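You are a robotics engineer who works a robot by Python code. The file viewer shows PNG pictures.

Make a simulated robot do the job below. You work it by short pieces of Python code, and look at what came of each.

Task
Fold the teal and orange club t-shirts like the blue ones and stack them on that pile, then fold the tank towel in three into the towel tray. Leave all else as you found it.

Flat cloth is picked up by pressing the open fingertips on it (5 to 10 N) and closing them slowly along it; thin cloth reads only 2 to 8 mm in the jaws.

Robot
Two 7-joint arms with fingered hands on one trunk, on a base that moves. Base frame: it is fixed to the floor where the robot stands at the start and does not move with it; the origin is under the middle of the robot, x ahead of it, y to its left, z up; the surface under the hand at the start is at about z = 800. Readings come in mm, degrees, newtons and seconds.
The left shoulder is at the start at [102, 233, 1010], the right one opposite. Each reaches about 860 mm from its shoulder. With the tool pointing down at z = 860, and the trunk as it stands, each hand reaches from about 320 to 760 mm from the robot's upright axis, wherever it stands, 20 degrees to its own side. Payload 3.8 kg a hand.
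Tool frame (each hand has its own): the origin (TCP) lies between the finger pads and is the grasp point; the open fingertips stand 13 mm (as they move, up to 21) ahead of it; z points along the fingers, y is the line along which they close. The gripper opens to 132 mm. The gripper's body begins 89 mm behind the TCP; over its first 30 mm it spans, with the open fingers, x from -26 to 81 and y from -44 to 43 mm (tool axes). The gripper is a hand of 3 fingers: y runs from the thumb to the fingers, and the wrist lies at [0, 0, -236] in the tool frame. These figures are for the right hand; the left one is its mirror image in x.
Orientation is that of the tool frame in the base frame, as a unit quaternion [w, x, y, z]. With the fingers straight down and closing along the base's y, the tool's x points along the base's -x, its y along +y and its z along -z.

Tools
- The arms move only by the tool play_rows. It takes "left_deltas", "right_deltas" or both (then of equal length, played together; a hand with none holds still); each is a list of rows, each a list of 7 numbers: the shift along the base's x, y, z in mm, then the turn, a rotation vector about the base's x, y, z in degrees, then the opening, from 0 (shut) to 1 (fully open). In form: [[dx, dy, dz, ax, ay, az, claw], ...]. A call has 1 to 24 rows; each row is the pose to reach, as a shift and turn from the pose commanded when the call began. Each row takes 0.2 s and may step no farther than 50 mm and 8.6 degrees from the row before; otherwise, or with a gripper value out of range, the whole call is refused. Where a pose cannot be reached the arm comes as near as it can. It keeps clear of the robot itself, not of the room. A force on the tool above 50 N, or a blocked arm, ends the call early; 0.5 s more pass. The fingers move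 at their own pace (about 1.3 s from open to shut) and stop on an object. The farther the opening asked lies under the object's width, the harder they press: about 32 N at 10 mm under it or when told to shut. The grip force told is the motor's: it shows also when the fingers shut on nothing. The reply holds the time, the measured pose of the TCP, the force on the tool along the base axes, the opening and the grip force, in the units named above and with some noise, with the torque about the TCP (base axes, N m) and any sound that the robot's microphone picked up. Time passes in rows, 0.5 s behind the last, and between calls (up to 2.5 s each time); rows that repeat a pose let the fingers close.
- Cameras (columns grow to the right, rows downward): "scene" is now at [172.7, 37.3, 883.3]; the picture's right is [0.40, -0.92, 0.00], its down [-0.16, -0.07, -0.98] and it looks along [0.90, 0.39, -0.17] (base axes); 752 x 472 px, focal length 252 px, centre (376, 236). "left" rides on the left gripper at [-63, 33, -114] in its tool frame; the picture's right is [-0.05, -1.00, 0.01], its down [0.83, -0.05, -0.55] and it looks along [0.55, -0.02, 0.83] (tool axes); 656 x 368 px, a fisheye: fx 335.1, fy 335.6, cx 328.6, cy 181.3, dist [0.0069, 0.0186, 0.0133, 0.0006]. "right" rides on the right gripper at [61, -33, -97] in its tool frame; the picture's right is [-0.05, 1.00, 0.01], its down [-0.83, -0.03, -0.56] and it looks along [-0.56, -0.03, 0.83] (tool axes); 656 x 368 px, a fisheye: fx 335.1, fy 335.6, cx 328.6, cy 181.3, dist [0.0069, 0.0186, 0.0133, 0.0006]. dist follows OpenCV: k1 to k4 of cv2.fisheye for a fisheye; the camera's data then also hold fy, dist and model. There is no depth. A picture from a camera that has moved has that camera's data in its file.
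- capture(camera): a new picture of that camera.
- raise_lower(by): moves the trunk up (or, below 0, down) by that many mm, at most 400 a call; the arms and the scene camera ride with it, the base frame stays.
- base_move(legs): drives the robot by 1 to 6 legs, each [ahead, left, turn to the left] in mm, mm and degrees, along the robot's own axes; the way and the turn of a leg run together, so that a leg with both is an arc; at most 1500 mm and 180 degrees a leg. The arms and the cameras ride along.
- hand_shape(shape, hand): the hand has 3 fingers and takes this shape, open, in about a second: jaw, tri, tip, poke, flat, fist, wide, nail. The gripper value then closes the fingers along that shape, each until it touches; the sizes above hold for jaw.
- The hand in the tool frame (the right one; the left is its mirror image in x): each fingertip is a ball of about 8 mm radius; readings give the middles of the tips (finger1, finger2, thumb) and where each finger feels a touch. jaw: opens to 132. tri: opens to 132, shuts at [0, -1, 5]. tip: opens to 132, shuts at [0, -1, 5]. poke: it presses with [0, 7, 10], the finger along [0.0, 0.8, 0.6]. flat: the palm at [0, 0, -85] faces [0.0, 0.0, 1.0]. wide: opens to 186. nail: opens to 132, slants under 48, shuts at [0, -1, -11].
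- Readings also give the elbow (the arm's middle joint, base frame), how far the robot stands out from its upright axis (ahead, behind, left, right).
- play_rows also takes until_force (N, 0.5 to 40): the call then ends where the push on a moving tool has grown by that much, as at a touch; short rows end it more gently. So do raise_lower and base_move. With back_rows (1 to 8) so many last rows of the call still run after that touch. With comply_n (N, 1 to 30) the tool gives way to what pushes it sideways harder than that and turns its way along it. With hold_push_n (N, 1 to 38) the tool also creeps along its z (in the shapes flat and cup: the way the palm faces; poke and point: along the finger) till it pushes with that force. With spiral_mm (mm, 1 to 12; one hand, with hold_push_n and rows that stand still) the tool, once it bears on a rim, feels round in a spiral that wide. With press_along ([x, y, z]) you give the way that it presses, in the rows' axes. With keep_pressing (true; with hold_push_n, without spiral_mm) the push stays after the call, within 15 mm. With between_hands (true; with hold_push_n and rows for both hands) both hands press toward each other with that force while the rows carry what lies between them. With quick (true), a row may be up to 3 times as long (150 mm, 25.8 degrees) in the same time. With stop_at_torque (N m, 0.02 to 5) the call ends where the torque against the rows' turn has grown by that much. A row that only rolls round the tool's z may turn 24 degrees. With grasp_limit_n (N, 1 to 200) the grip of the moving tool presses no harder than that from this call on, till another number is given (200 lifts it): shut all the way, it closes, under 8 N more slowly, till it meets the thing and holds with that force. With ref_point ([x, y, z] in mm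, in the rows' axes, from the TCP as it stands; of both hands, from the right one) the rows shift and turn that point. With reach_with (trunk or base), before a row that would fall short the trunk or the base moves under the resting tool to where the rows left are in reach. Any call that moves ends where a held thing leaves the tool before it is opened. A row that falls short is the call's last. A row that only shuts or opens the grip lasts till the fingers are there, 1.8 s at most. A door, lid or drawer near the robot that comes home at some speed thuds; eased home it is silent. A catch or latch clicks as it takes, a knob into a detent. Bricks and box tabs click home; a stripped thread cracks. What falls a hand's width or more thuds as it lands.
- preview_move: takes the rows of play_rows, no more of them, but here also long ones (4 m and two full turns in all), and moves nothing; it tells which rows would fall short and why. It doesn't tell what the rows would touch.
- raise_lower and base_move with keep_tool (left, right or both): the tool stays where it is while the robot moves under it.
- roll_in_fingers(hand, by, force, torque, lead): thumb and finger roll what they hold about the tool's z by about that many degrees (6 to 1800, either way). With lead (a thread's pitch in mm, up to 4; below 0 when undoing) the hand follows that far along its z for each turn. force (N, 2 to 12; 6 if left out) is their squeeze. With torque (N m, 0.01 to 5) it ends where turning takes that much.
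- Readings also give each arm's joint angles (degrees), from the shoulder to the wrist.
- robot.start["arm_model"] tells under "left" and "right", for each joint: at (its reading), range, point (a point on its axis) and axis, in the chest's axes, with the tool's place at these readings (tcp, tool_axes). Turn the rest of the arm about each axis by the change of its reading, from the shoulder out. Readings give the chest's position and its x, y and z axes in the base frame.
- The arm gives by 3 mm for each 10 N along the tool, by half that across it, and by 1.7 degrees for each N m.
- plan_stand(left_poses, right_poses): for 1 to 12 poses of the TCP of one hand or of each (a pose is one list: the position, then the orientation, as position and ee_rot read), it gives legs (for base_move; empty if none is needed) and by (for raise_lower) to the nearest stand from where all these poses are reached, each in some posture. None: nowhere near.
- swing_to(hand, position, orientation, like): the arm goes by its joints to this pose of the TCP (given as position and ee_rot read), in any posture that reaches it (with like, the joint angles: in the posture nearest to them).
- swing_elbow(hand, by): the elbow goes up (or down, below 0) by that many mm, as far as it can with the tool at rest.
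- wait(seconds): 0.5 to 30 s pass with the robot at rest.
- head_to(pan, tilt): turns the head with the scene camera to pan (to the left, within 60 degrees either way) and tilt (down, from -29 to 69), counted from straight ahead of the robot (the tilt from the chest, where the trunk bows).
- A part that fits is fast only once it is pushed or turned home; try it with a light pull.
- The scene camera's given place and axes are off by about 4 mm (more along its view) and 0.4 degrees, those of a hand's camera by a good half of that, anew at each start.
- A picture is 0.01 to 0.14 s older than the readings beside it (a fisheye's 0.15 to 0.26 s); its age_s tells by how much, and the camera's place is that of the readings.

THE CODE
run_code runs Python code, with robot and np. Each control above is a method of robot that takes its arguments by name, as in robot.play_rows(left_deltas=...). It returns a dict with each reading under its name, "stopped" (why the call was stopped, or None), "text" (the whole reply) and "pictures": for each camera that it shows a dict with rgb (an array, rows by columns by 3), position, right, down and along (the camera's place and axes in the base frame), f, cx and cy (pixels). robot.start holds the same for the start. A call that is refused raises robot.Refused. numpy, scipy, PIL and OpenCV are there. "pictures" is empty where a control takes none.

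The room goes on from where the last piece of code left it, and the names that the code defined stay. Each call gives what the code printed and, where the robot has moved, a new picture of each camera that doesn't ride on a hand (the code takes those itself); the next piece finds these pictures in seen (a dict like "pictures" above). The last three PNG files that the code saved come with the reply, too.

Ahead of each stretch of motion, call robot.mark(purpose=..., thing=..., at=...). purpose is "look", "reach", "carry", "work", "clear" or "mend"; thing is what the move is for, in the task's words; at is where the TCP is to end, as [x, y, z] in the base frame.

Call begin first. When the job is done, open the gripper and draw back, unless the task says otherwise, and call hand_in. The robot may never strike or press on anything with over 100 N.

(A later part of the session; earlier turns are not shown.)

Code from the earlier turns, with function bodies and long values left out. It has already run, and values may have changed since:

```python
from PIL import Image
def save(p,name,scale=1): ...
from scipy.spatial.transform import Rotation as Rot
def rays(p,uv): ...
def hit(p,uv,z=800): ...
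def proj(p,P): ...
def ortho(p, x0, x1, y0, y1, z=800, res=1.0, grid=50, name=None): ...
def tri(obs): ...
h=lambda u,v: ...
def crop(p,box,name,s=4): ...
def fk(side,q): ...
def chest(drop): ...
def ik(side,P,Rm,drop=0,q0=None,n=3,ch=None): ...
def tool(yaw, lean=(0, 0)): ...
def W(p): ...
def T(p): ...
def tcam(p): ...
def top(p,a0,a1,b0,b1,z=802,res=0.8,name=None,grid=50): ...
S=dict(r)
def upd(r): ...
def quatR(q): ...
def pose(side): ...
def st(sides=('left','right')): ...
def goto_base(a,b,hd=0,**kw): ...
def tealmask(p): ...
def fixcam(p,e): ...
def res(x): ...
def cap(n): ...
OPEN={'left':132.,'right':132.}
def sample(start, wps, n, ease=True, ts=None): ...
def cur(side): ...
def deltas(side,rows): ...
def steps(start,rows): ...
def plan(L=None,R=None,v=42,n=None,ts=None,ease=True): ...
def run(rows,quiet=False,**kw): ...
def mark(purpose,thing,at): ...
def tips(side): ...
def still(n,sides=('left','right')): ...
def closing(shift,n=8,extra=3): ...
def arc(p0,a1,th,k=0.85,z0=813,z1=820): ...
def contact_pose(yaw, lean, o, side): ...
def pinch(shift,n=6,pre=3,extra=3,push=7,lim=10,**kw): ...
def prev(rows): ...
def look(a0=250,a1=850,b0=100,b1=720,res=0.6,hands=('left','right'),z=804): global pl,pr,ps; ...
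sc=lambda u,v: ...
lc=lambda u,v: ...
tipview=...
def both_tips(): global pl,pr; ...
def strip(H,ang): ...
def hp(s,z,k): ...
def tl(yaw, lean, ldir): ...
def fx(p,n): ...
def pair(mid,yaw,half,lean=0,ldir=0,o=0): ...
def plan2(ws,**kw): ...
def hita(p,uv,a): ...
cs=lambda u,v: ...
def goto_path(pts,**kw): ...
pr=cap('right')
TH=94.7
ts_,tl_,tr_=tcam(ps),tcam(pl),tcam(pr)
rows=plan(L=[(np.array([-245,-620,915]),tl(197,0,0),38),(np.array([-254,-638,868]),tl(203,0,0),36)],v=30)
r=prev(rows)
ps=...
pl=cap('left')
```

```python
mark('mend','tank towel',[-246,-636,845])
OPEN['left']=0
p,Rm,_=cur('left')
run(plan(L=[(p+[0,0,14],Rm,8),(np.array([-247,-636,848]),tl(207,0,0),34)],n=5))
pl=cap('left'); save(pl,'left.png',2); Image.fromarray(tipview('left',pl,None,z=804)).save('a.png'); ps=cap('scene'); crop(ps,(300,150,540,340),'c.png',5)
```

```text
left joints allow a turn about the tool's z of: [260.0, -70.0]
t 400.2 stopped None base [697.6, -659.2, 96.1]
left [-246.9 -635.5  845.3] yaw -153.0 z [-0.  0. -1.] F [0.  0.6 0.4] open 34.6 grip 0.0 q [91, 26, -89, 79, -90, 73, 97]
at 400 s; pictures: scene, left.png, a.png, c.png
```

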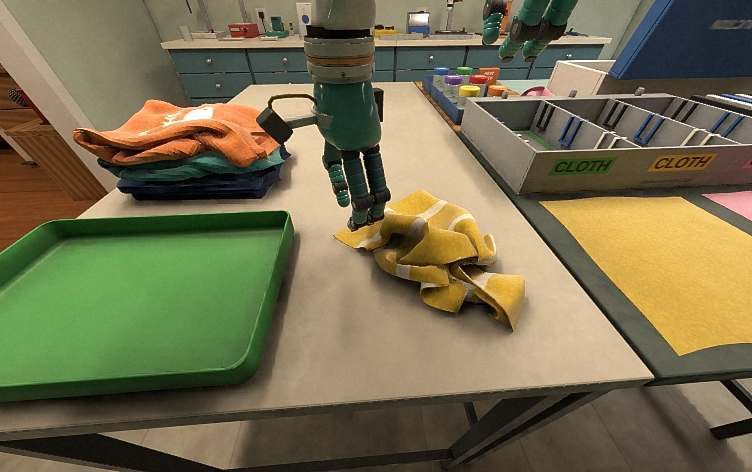

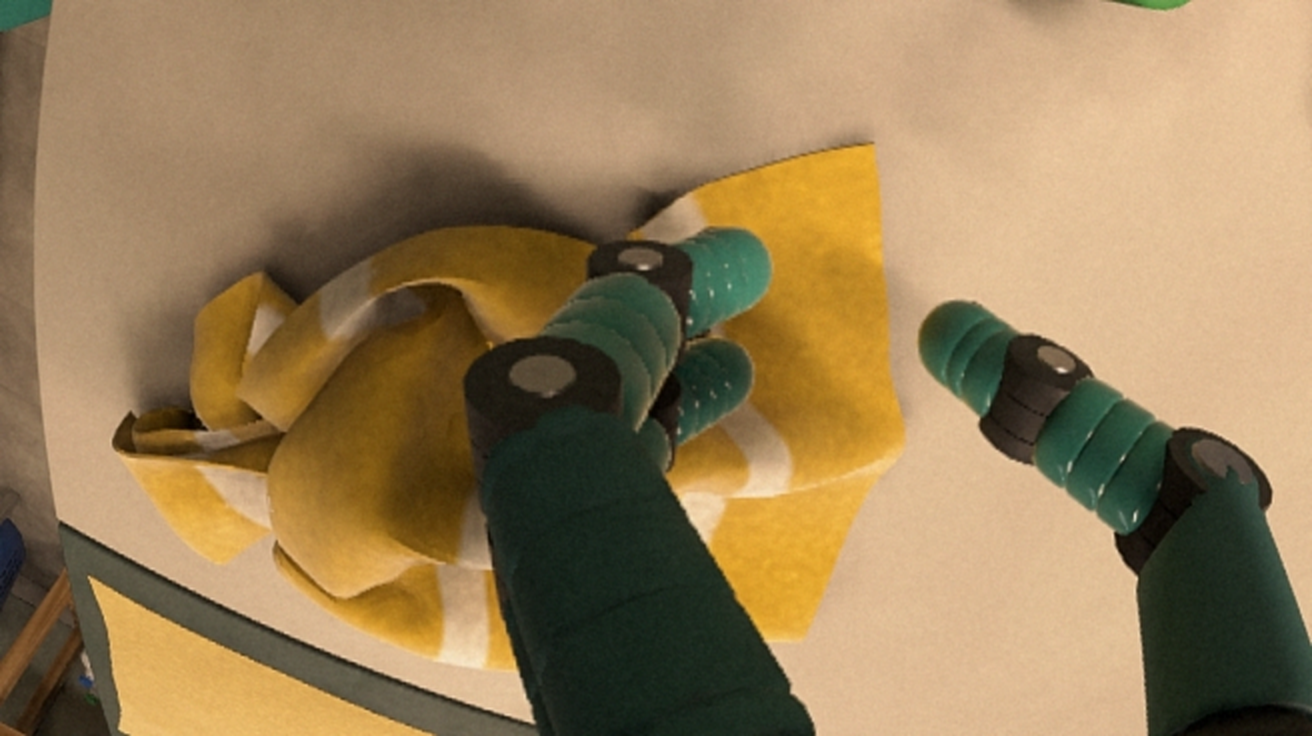

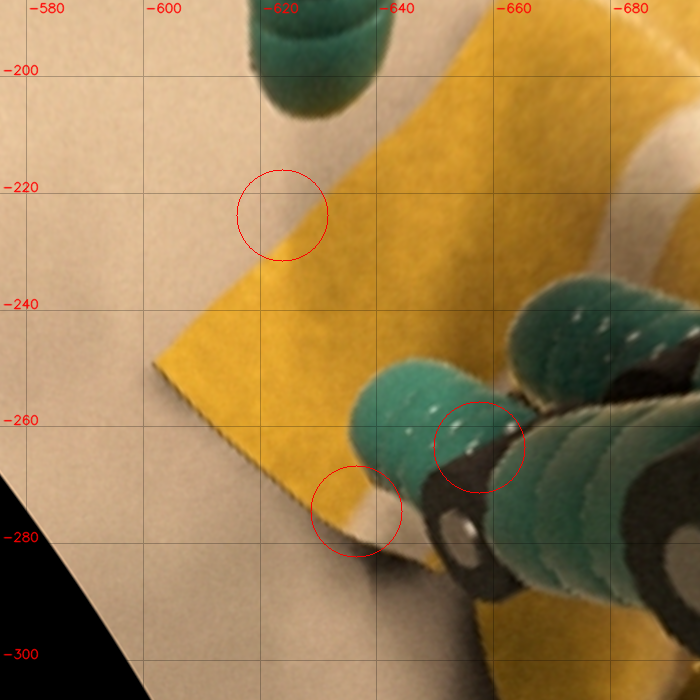

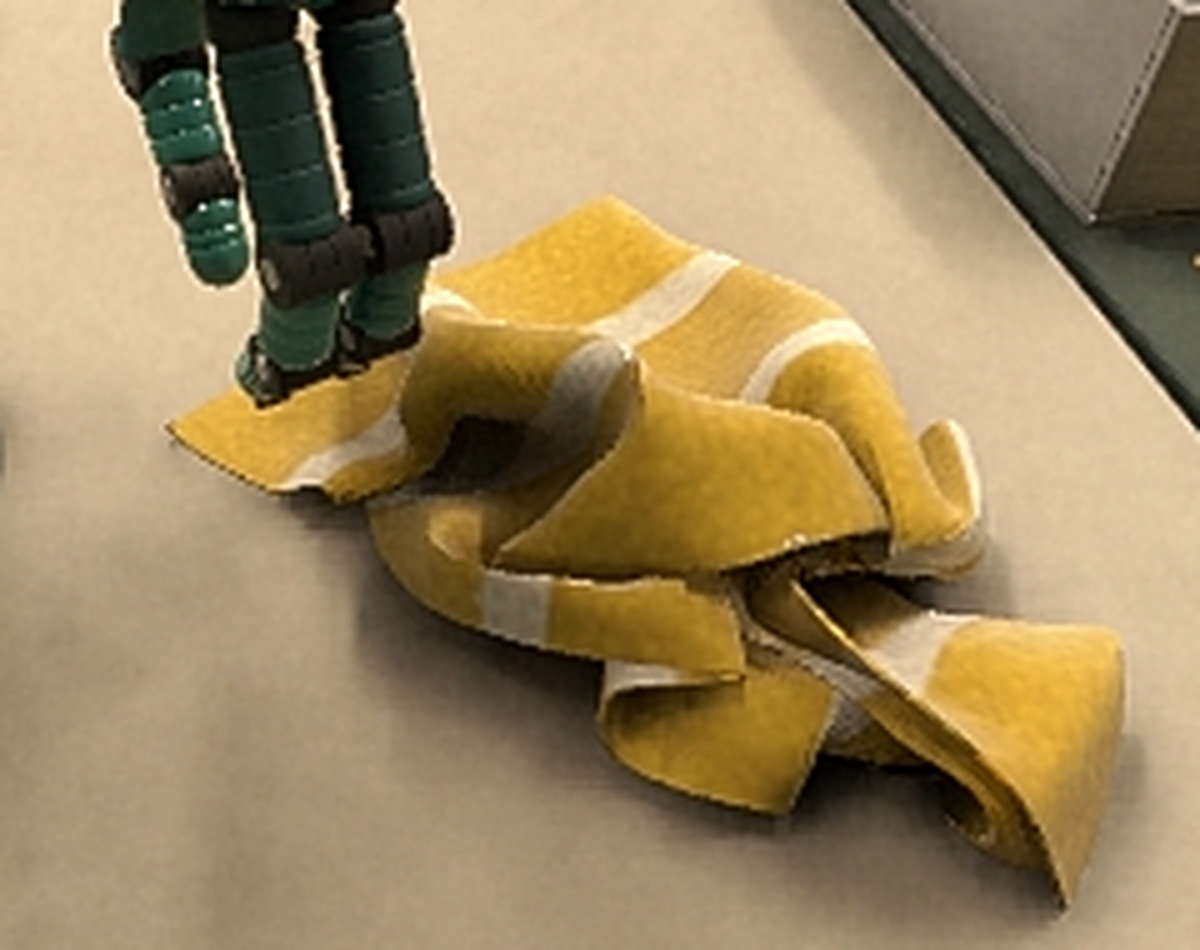

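```python
run(plan(L=[(np.array([-252,-646,818]),tl(225,3,225),35)],n=4),quiet=True)
pinch({'left':[10,10,0]},n=9,pre=3,extra=2,push=8,lim=15)
pl=cap('left'); save(pl,'left.png',2)
```

```text
left joints allow a turn about the tool's z of: [280.0, -60.0]
left joints allow a turn about the tool's z of: [280.0, -60.0]
t 404.6 stopped None base [697.6, -659.2, 96.1]
left [-242.7 -638.1  812.6] yaw -135.0 z [-0.04 -0.04 -1.  ] F [-0.9 -0.5  7. ] open 10.2 grip 15.8 q [87, 24, -89, 74, -90, 70, 110]
left [[-11.9, 7.6, 3.2], [12.9, 8.0, 3.0], [0.0, -7.3, 0.9]]
at 405 s; pictures: scene, left.png
```

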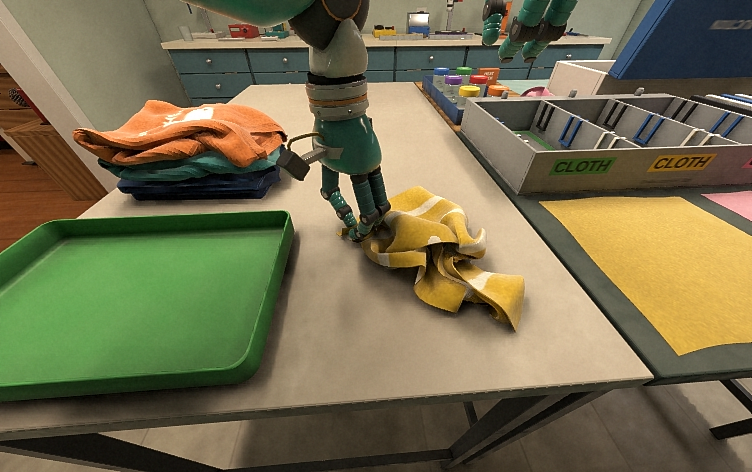

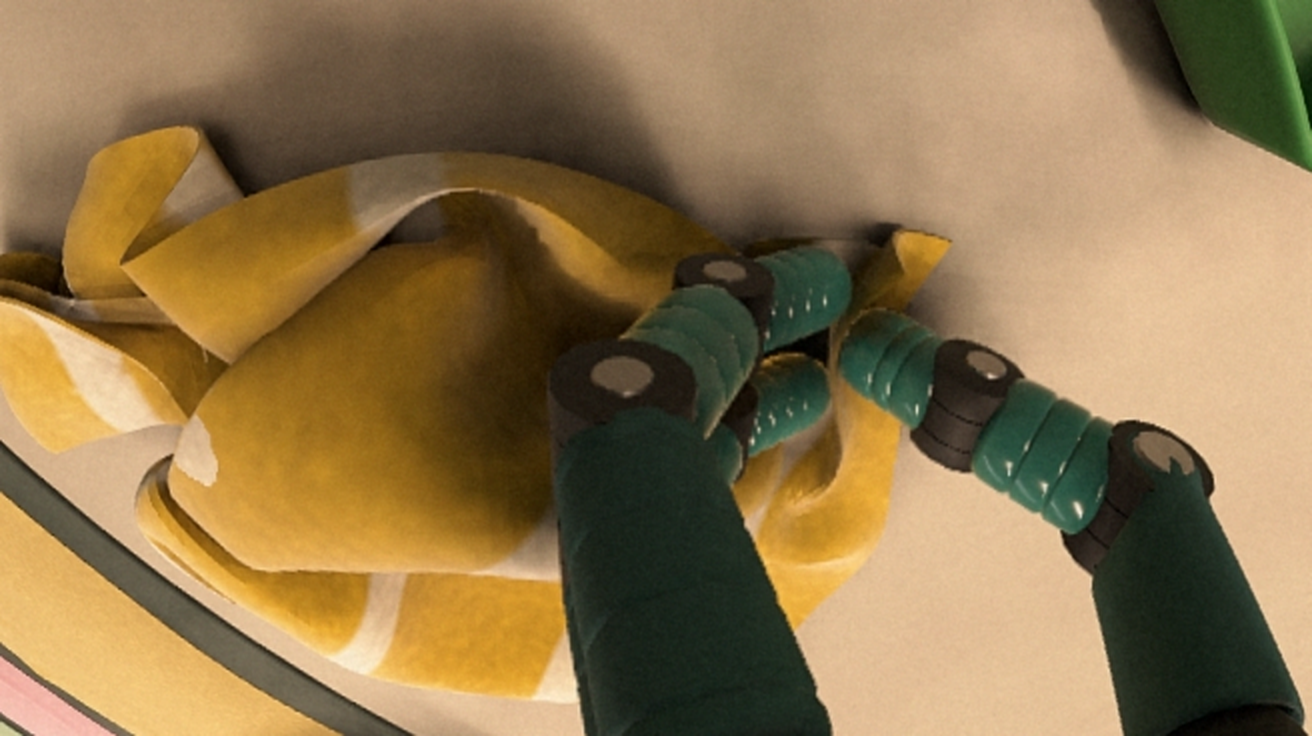

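```python
mark('work','tank towel',[-215,-575,1020])
rows=plan(L=[(np.array([-238,-630,880]),tl(215,0,0),0),(np.array([-215,-575,1020]),tl(190,0,0),0)],v=30)
r=prev(rows)
if 'every row is in reach' in r['text']:
    run(rows); ps=cap('scene'); save(ps,'scene.png',2); pr=cap('right'); save(pr,'right.png',2)
```

```text
preview 9 rows: every row is in reach
left joints allow a turn about the tool's z of: [240.0, -100.0]
t 406.8 stopped None base [697.6, -659.2, 96.1]
left [-214.2 -573.2 1016.6] yaw -169.8 z [ 0. -0. -1.] F [-0.2  0.4  0.5] open 5.0 grip 15.0 q [102, 40, -79, 81, -79, 88, 71]
at 408 s; pictures: scene, scene.png, right.png
```

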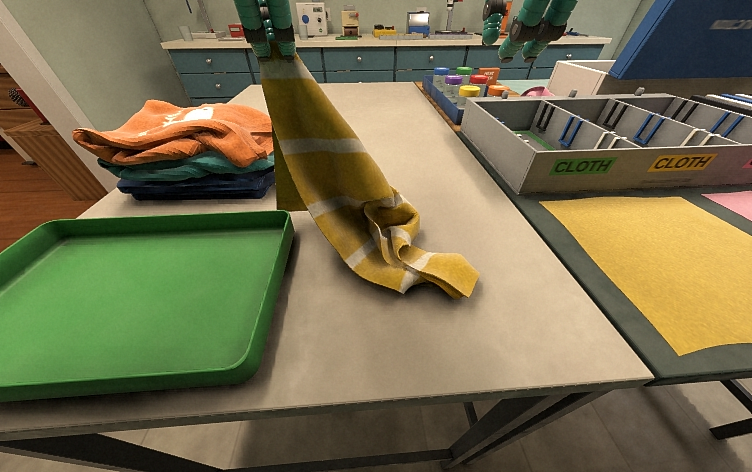

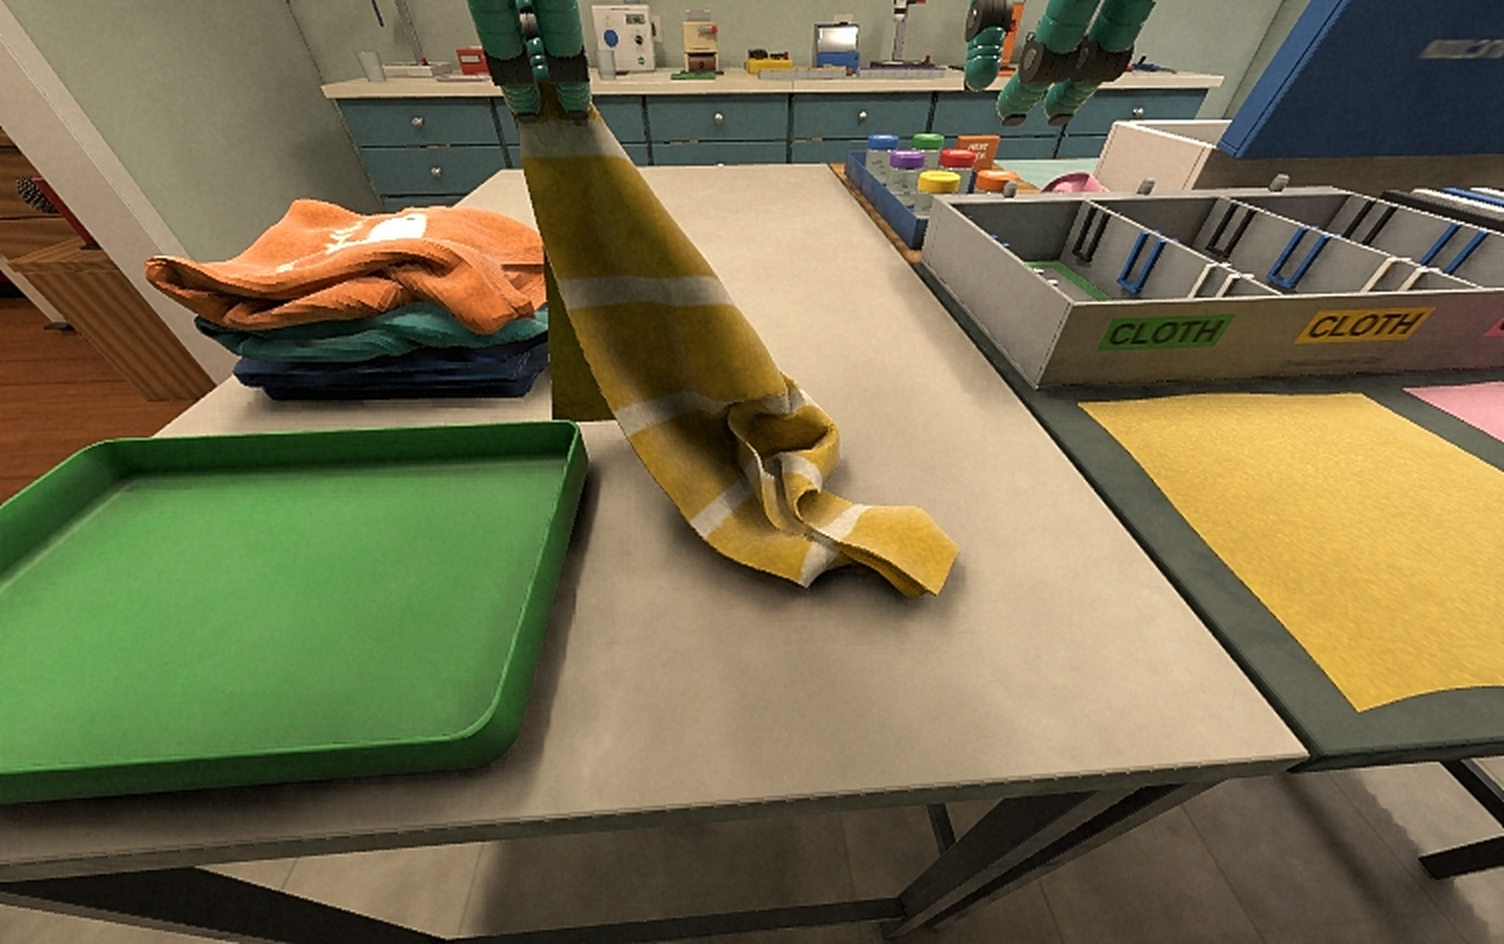

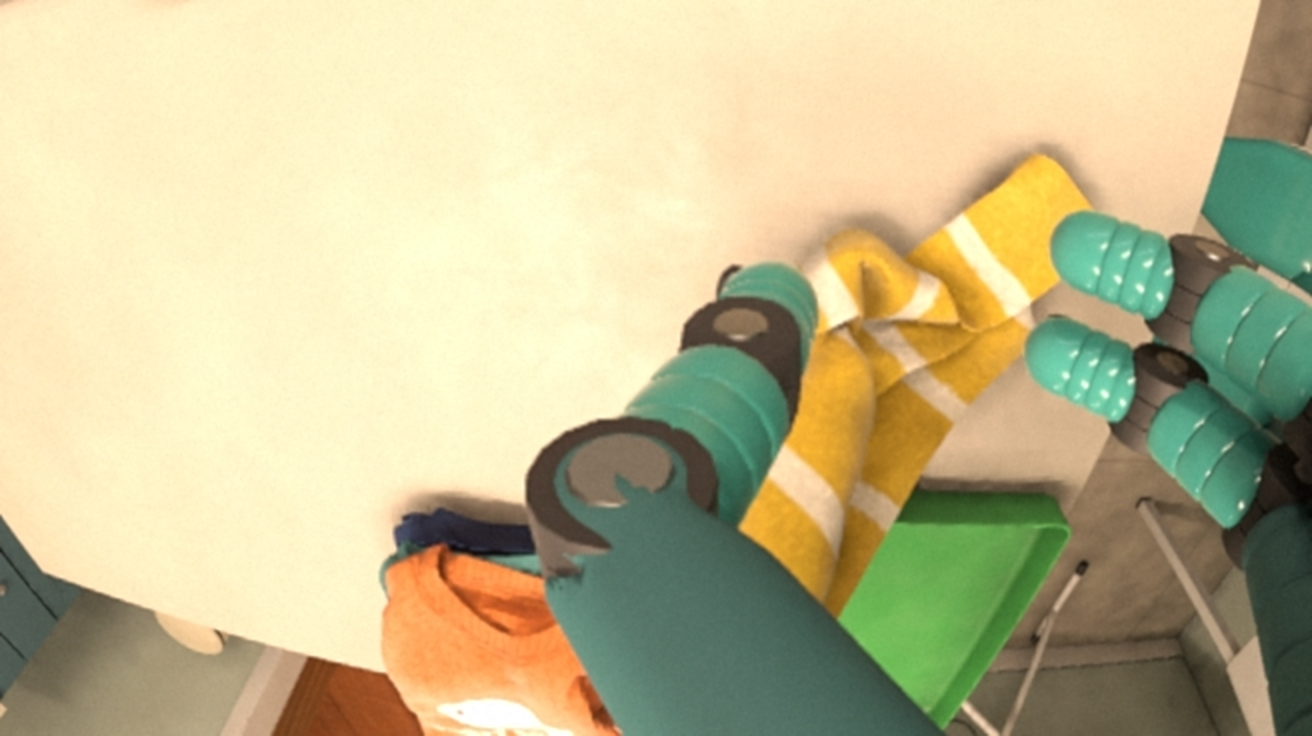

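```python
mark('work','tank towel',[-255,-585,1270])
rows=plan(L=[(np.array([-235,-610,1150]),tl(160,0,0),0),(np.array([-255,-600,1265]),tl(90,0,0),0),(np.array([-255,-585,1270]),tl(20,0,0),0)],
          R=[(np.array([-230,-815,1025]),tl(182,20,90),46),(np.array([-250,-800,1030]),tl(180,45,90),50),(np.array([-255,-780,1035]),tl(180,70,90),54)],ts=[0.3,0.65,1],n=24,ease=False)
print(steps(cur('left'),rows['left']))
r=prev(rows)
if 'every row is in reach' in r['text']:
    run(rows); upd(robot.head_to(pan=0,tilt=14)); ps=cap('scene'); save(ps,'scene.png',2); pr=cap('right'); save(pr,'right.png',2)
```

```text
(np.float64(22.189108437780703), np.float64(8.333333333333366))
preview 24 rows: every row is in reach
left joints allow a turn about the tool's z of: [70.0, -300.0]
right joints allow a turn about the tool's z of: [350.0, -20.0]
t 413.2 stopped None base [697.6, -659.2, 96.1]
left [-255.4 -584.8 1269.9] yaw 19.9 z [ 0. -0. -1.] F [-0.5  0.2 -0.9] open 1.8 grip 15.2 q [130, 40, -81, 63, -58, 108, -105]
right [-254.3 -779.9 1034.9] yaw 179.9 z [ 0.    0.94 -0.34] F [-2.2 -2.9  1.6] open 53.1 grip 0.2 q [41, 60, -24, 97, 129, -66, -156]
at 416 s; pictures: scene, scene.png, right.png
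```

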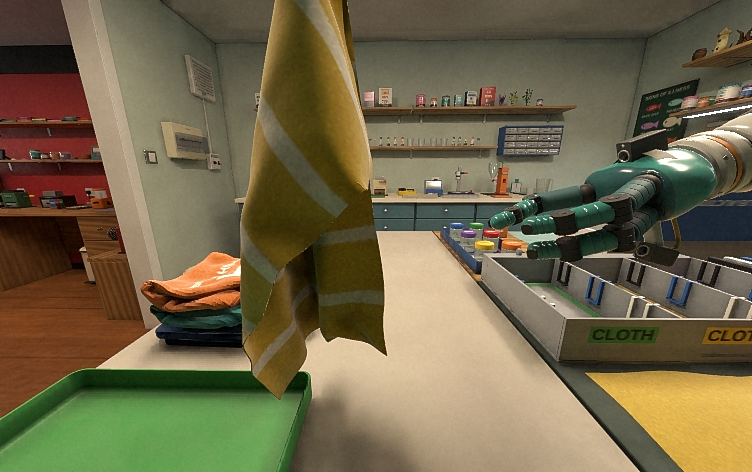

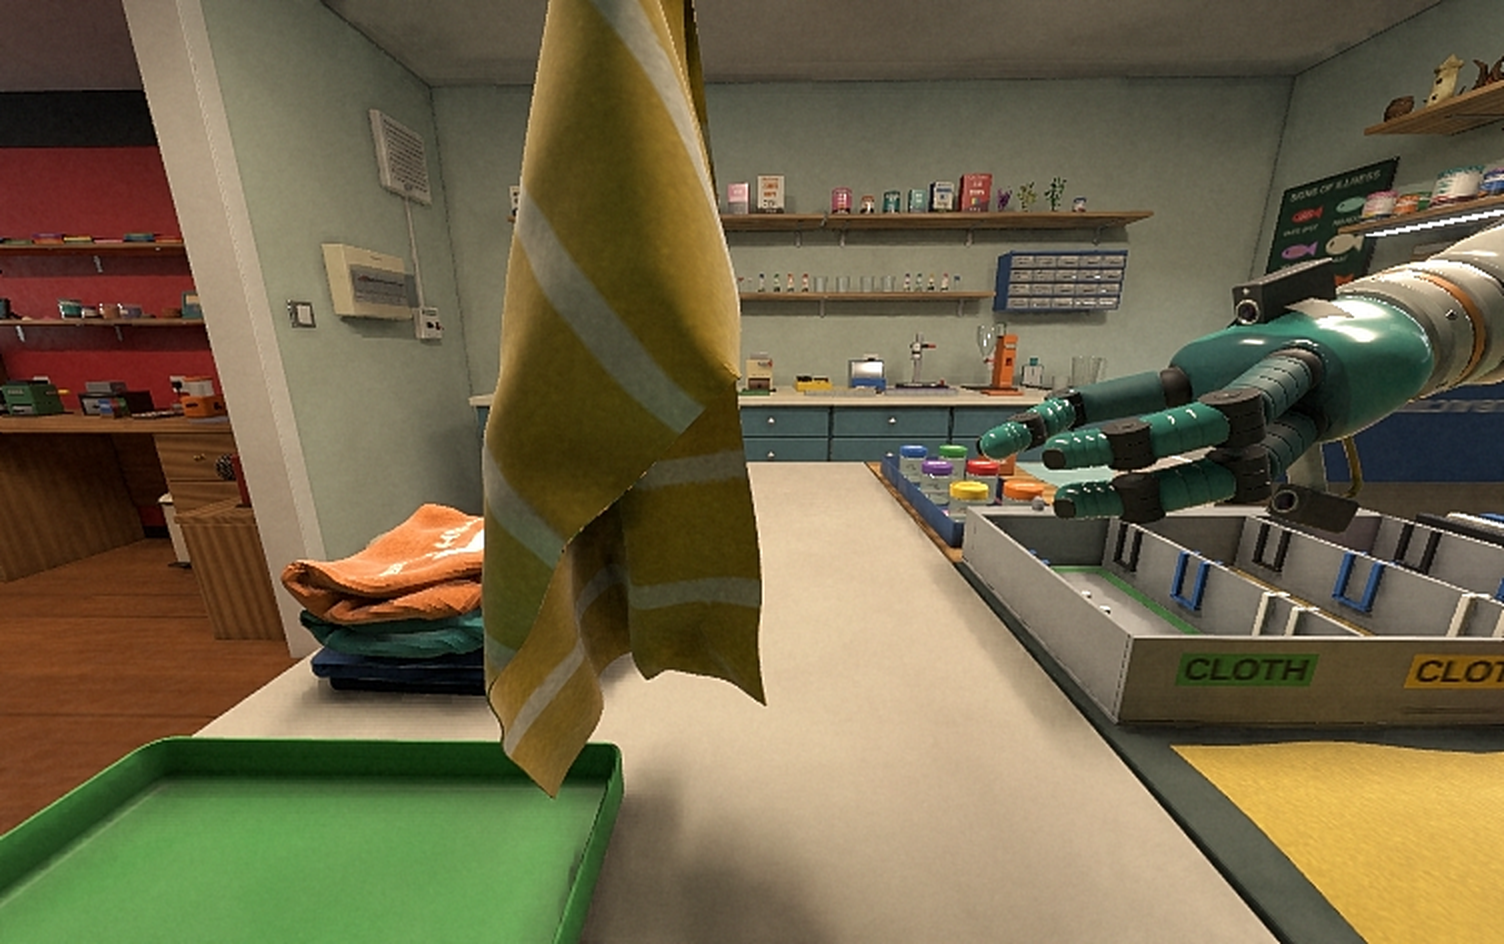

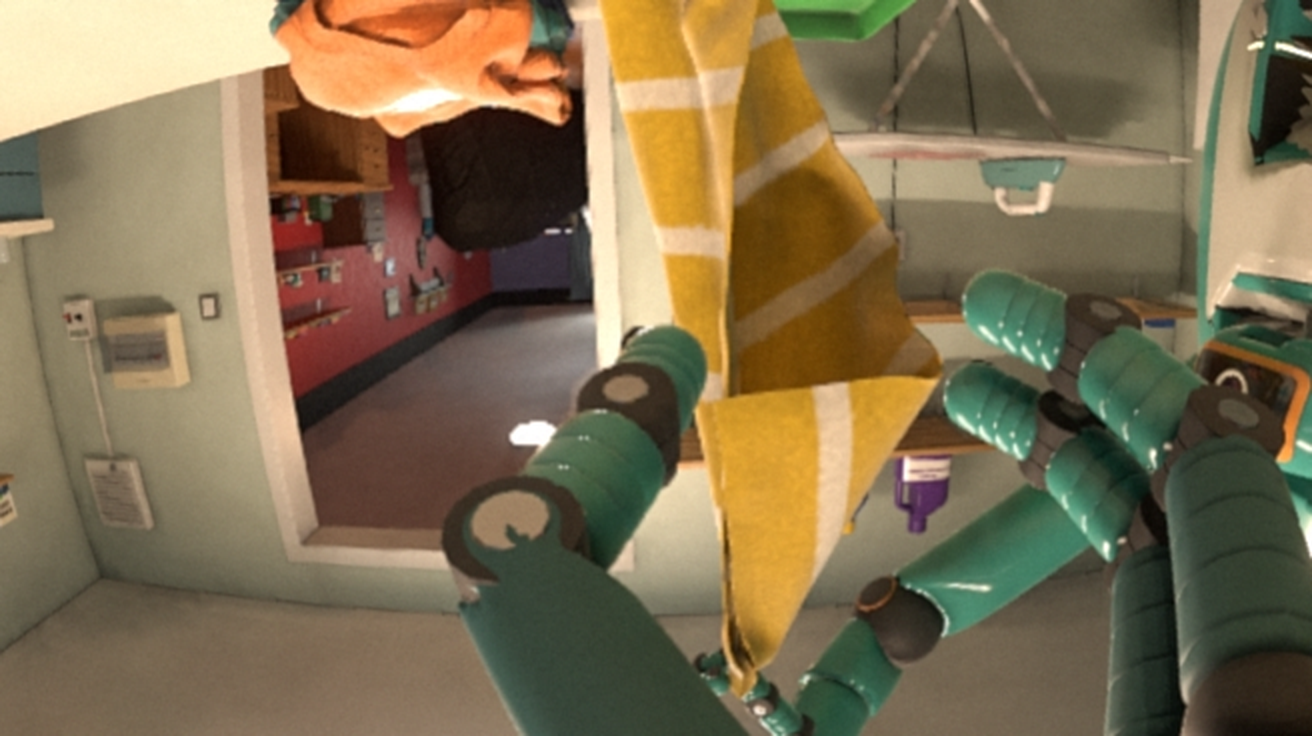

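```python
import inspect
st()
ps=cap('scene'); pr=cap('right'); pl=cap('left')
save(ps,'s.png',2); save(pr,'r.png',2); save(pl,'l.png',2)
print(tri([(tcam(ps),h(738,377)),(tcam(pr),h(697,405))]))
```

```text
<lambda> (u, v)
t 414.6 stopped None base [697.6, -659.2, 96.1]
left [-255.3 -585.  1269.6] yaw 19.9 z [ 0. -0. -1.] F [-0.4  0.  -0.6] open 1.8 grip 14.8 q [130, 40, -81, 63, -58, 108, -105]
right [-254.2 -780.2 1034.7] yaw 179.8 z [ 0.    0.94 -0.35] F [-2.2 -2.9  1.5] open 53.1 grip 0.0 q [41, 60, -24, 97, 129, -66, -156]
(array([-233.9, -627. , 1080.1]), [6.2, 6.2])
at 418 s; pictures: s.png, r.png, l.png
```

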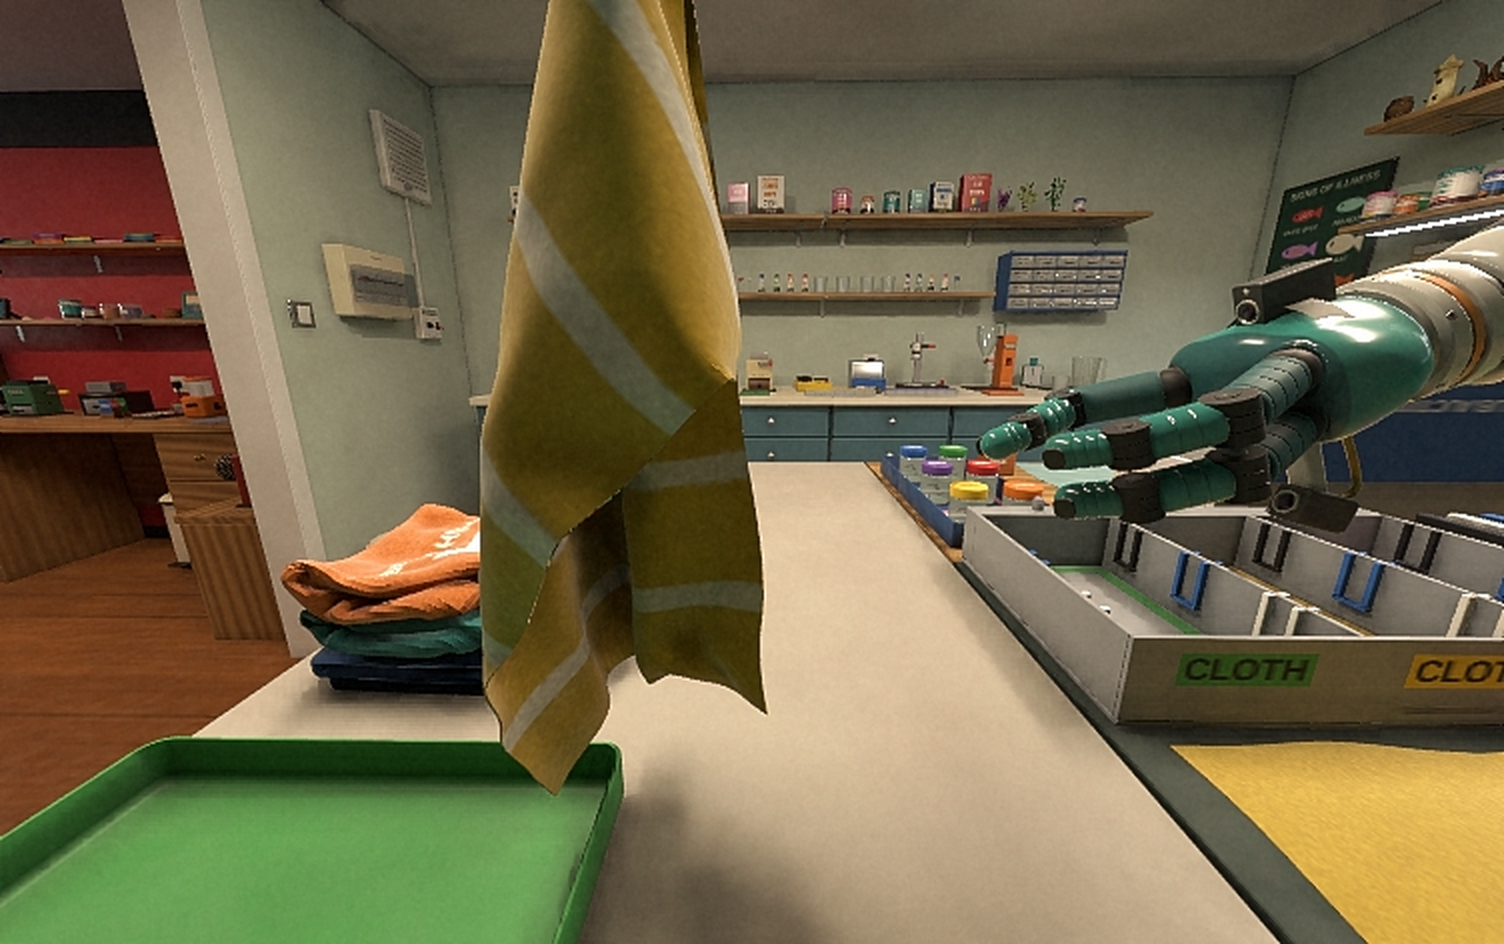

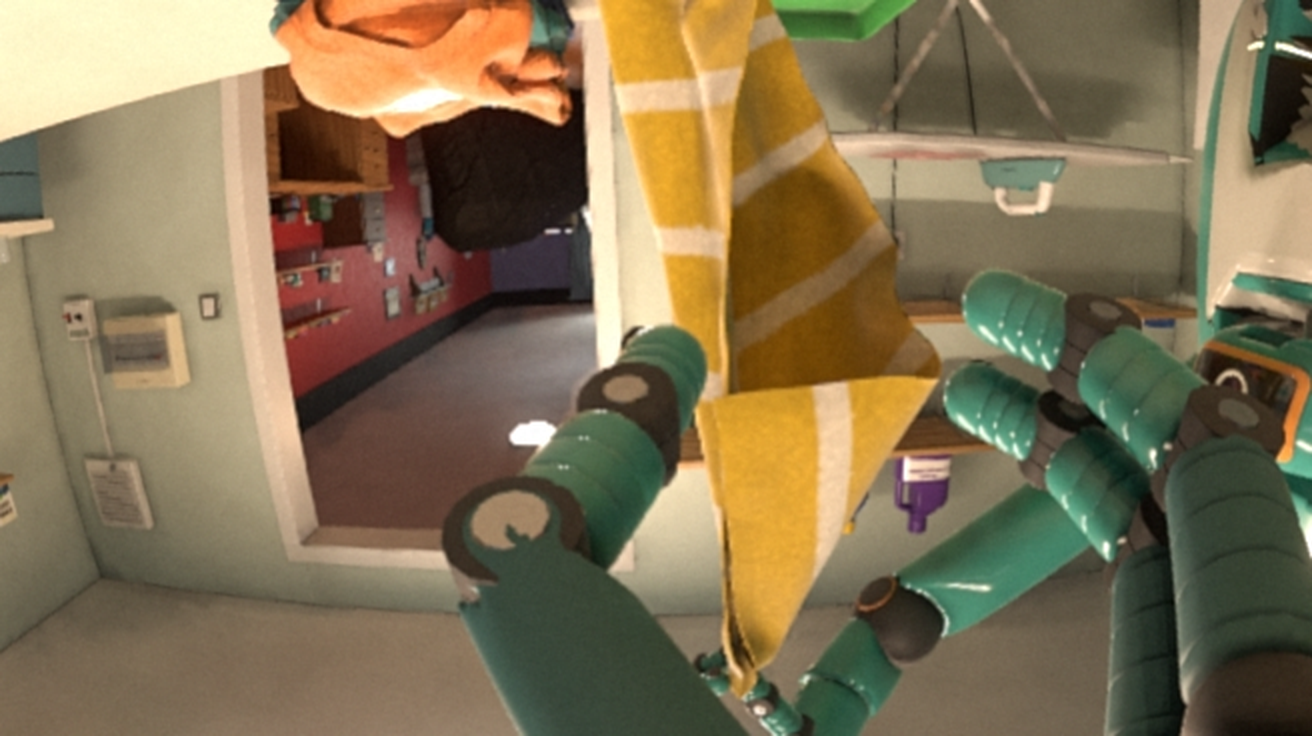

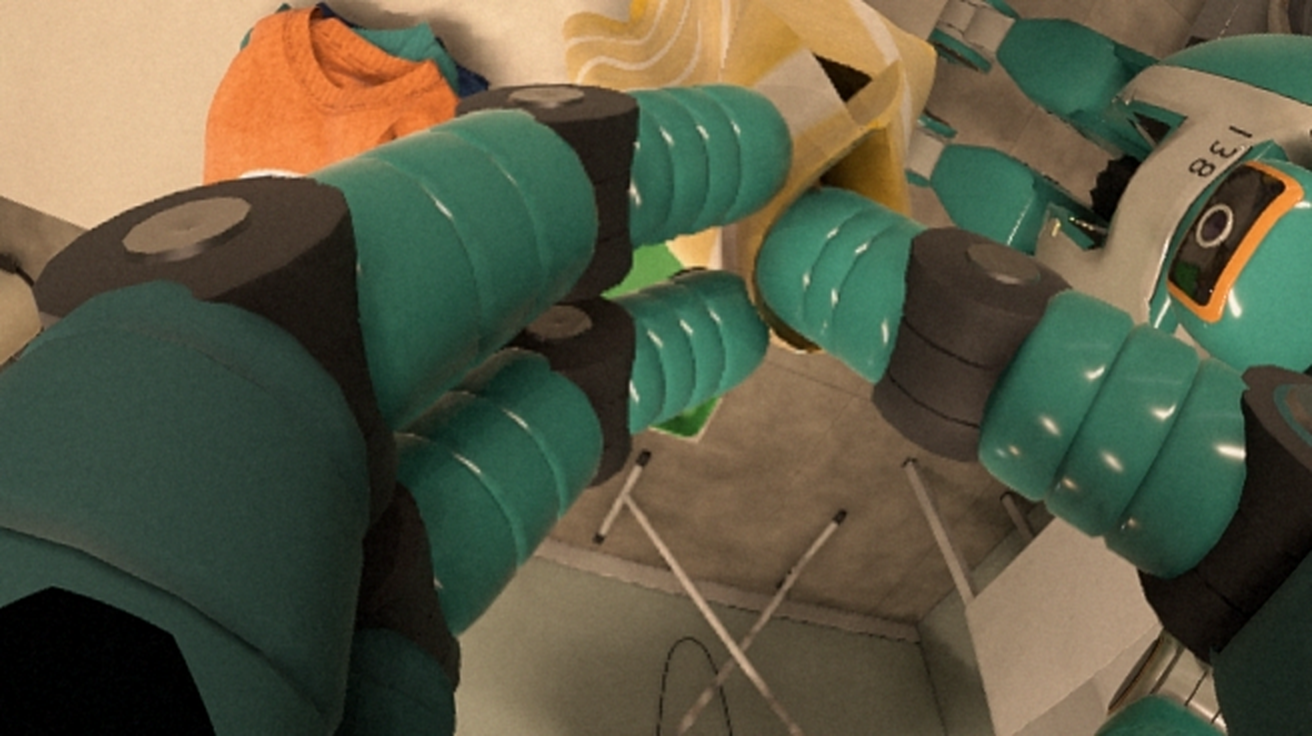

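```python
crop(ps,(310,0,410,240),'c1.png',5)
crop(pr,(320,150,490,368),'c2.png',5)
print(tcam(ps)['position'],tcam(pr)['position'],tcam(pl)['position'])
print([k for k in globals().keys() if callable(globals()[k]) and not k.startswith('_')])
```

```text
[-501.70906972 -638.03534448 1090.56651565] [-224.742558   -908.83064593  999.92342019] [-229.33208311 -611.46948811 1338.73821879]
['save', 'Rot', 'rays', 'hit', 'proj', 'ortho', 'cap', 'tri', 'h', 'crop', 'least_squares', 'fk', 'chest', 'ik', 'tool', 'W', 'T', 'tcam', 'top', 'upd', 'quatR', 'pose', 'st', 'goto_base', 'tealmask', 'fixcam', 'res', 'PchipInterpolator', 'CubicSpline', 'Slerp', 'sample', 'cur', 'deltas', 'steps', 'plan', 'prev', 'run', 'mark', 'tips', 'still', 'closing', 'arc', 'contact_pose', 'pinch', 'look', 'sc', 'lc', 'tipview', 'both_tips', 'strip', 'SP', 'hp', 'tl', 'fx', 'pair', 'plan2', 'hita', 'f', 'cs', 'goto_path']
at 418 s; pictures: c1.png, c2.png
```

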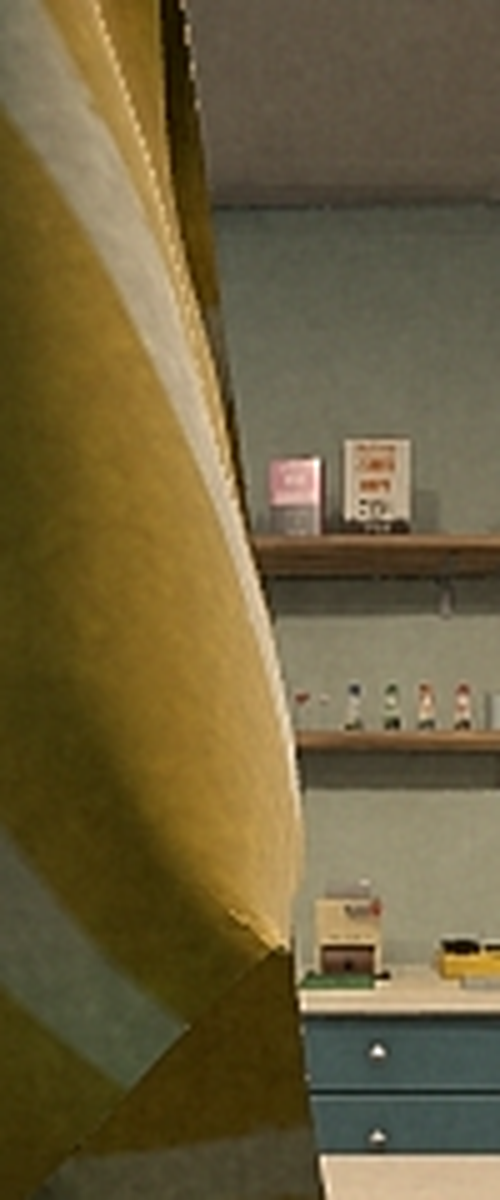

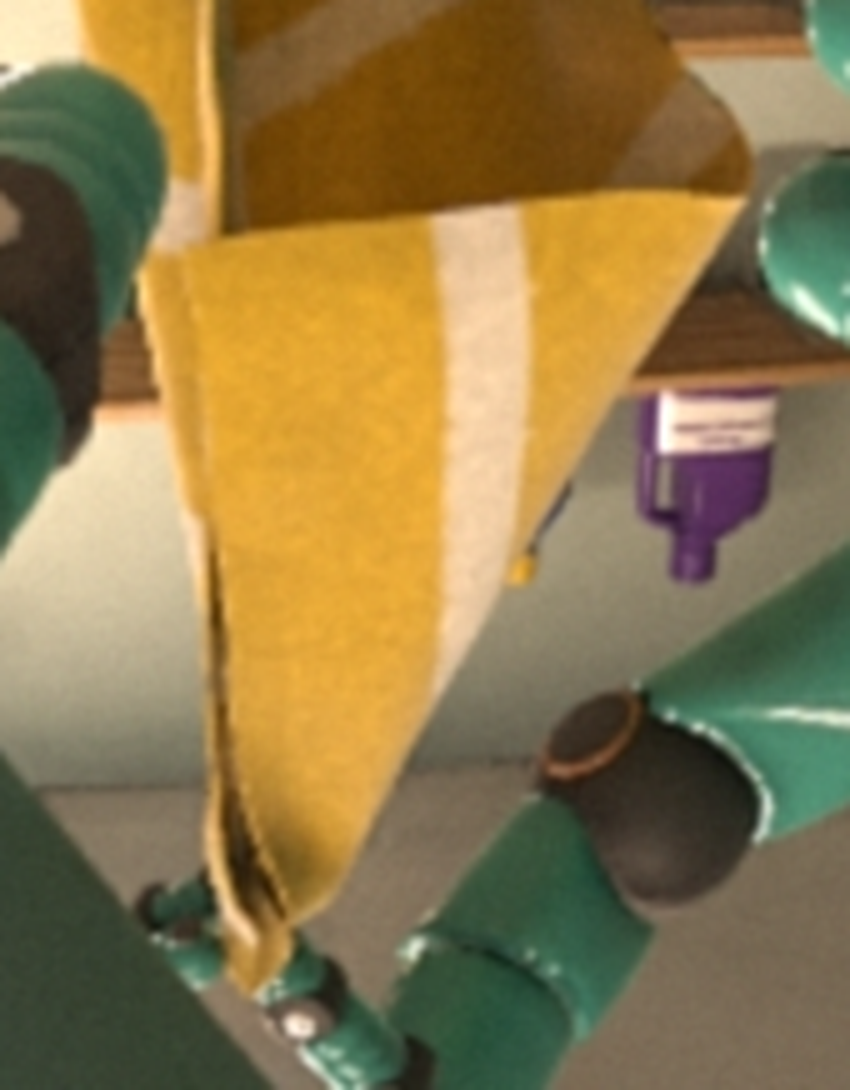

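```python
S_,R_=tcam(ps),tcam(pr)
def rc(u,v): return (320+u/5-0.5+0.1,150+v/5-0.5+0.1)
def scc(u,v): return (310+u/5-0.4,v/5-0.4)
print('corner',tri([(S_,scc(288,945)),(R_,rc(188,250))]))
print('stripe a',tri([(S_,scc(187,1027)),(R_,rc(432,212))]))
print('stripe b',tri([(S_,scc(130,1087)),(R_,rc(520,202))]))
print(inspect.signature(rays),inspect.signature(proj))
d=rays(R_,np.array([rc(188,250)]))[0]
for t in range(240,340,10):
    P=R_['position']+d/np.linalg.norm(d)*t
    print(t,P.round(),np.round(np.array(proj(S_,P)).ravel(),1),round(np.linalg.norm(P-pose('left')[0])))
```

```text
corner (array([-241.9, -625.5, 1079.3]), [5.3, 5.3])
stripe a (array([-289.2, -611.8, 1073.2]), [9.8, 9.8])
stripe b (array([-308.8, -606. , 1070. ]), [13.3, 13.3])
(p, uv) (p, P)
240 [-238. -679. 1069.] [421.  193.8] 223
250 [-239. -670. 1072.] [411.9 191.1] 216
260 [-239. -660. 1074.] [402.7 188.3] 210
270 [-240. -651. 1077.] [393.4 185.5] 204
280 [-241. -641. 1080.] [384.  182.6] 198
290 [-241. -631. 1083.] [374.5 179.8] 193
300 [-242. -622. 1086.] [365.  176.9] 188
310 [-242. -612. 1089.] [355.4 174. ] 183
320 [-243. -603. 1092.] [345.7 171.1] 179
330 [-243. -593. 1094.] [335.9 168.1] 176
at 418 s; pictures: none, as the robot has not moved
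```

```python
print('bend',tri([(S_,scc(288,945)),(R_,rc(745,198))]))
print('stripe2 a',tri([(S_,scc(187,1027)),(R_,rc(735,125))]))
print('stripe2 b',tri([(S_,scc(130,1087)),(R_,rc(685,70))]))
print('leftTCP in right cam crop',(np.array(proj(R_,pose('left')[0])).ravel()-[320,150])*5)
for nm,uv in dict(corner=(188,250),s1a=(432,212),s1b=(520,202),bend=(745,198),mid=(212,600),topE=(285,925)).items():
    d=rays(R_,np.array([rc(*uv)]))[0]; d/=np.linalg.norm(d)
    print(nm,[ (R_['position']+d*((b-R_['position'][1])/d[1])).round() for b in (-635,-620,-605,-590)])
crop(pl,(260,0,490,190),'c3.png',5)
print(tips('left'))
```

```text
bend (array([-343.8, -629.2, 1079.3]), [1.4, 1.4])
stripe2 a (array([-346. , -616.6, 1069. ]), [1.8, 1.8])
stripe2 b (array([-338.4, -607.9, 1060.1]), [1.9, 1.9])
leftTCP in right cam crop [234.18444844 925.0560694 ]
corner [array([-241., -635., 1082.]), array([-242., -620., 1086.]), array([-243., -605., 1091.]), array([-244., -590., 1095.])]
s1a [array([-283., -635., 1077.]), array([-286., -620., 1081.]), array([-290., -605., 1085.]), array([-293., -590., 1089.])]
s1b [array([-299., -635., 1075.]), array([-303., -620., 1080.]), array([-307., -605., 1084.]), array([-311., -590., 1088.])]
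bend [array([-341., -635., 1076.]), array([-348., -620., 1080.]), array([-354., -605., 1085.]), array([-360., -590., 1089.])]
mid [array([-245., -635., 1150.]), array([-246., -620., 1158.]), array([-247., -605., 1166.]), array([-248., -590., 1174.])]
topE [array([-261., -635., 1228.]), array([-263., -620., 1241.]), array([-265., -605., 1253.]), array([-267., -590., 1266.])]
[[-244.04619345 -593.22247338 1265.83833056]
 [-252.05971495 -570.49807848 1264.54397771]
 [-260.89348724 -586.33755055 1267.80213541]]
at 418 s; pictures: c3.png
```

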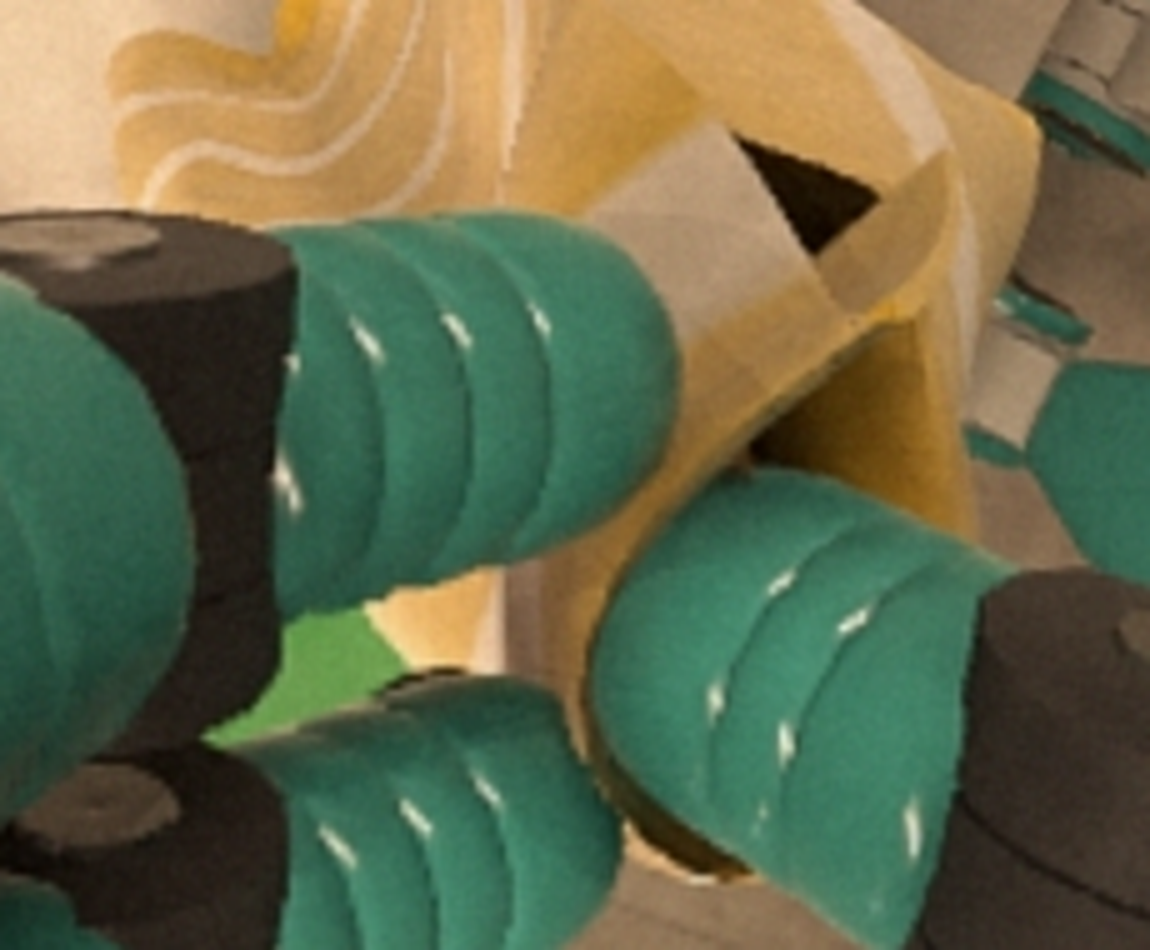

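```python
L_=tcam(pl)
for P in [(-344,-629,1079),(-242,-620,1086),(-243,-605,1091),(-241,-635,1082)]:
    print(P,(np.array(proj(L_,np.array(P,float))).ravel()-[260,0])*5)
# other long edge: stripe crossings
print(tri([(S_,h(748,468)),(R_,h(724,240))]))
print(tri([(S_,h(760,598)),(R_,h(741,88))]))
print(tri([(S_,h(748,468)),(R_,h(741,88))]))
print(tri([(S_,h(748,468)),(R_,h(724,387))]))
print(tri([(S_,h(718,140)),(R_,h(722,515))]))
crop(pr,(290,0,420,220),'c2.png',5)
crop(ps,(300,150,400,370),'c1.png',5)
```

```text
(-344, -629, 1079) [1045.52229383  135.12439441]
(-242, -620, 1086) [ 441.73583339 -117.28817346]
(-243, -605, 1091) [406.74967171 -20.36100094]
(-241, -635, 1082) [ 476.54921126 -211.212224  ]
(array([-244.8, -630.2, 1021.1]), [6.5, 6.5])
(array([-253.5, -637.4,  954.8]), [2.3, 2.3])
(array([-245.2, -637.5,  989.9]), [37.6, 37.6])
(array([-249.9, -636.6, 1052.4]), [23.4, 23.4])
(array([-249.7, -611.8, 1164.3]), [14.9, 14.9])
at 418 s; pictures: c2.png, c1.png
```

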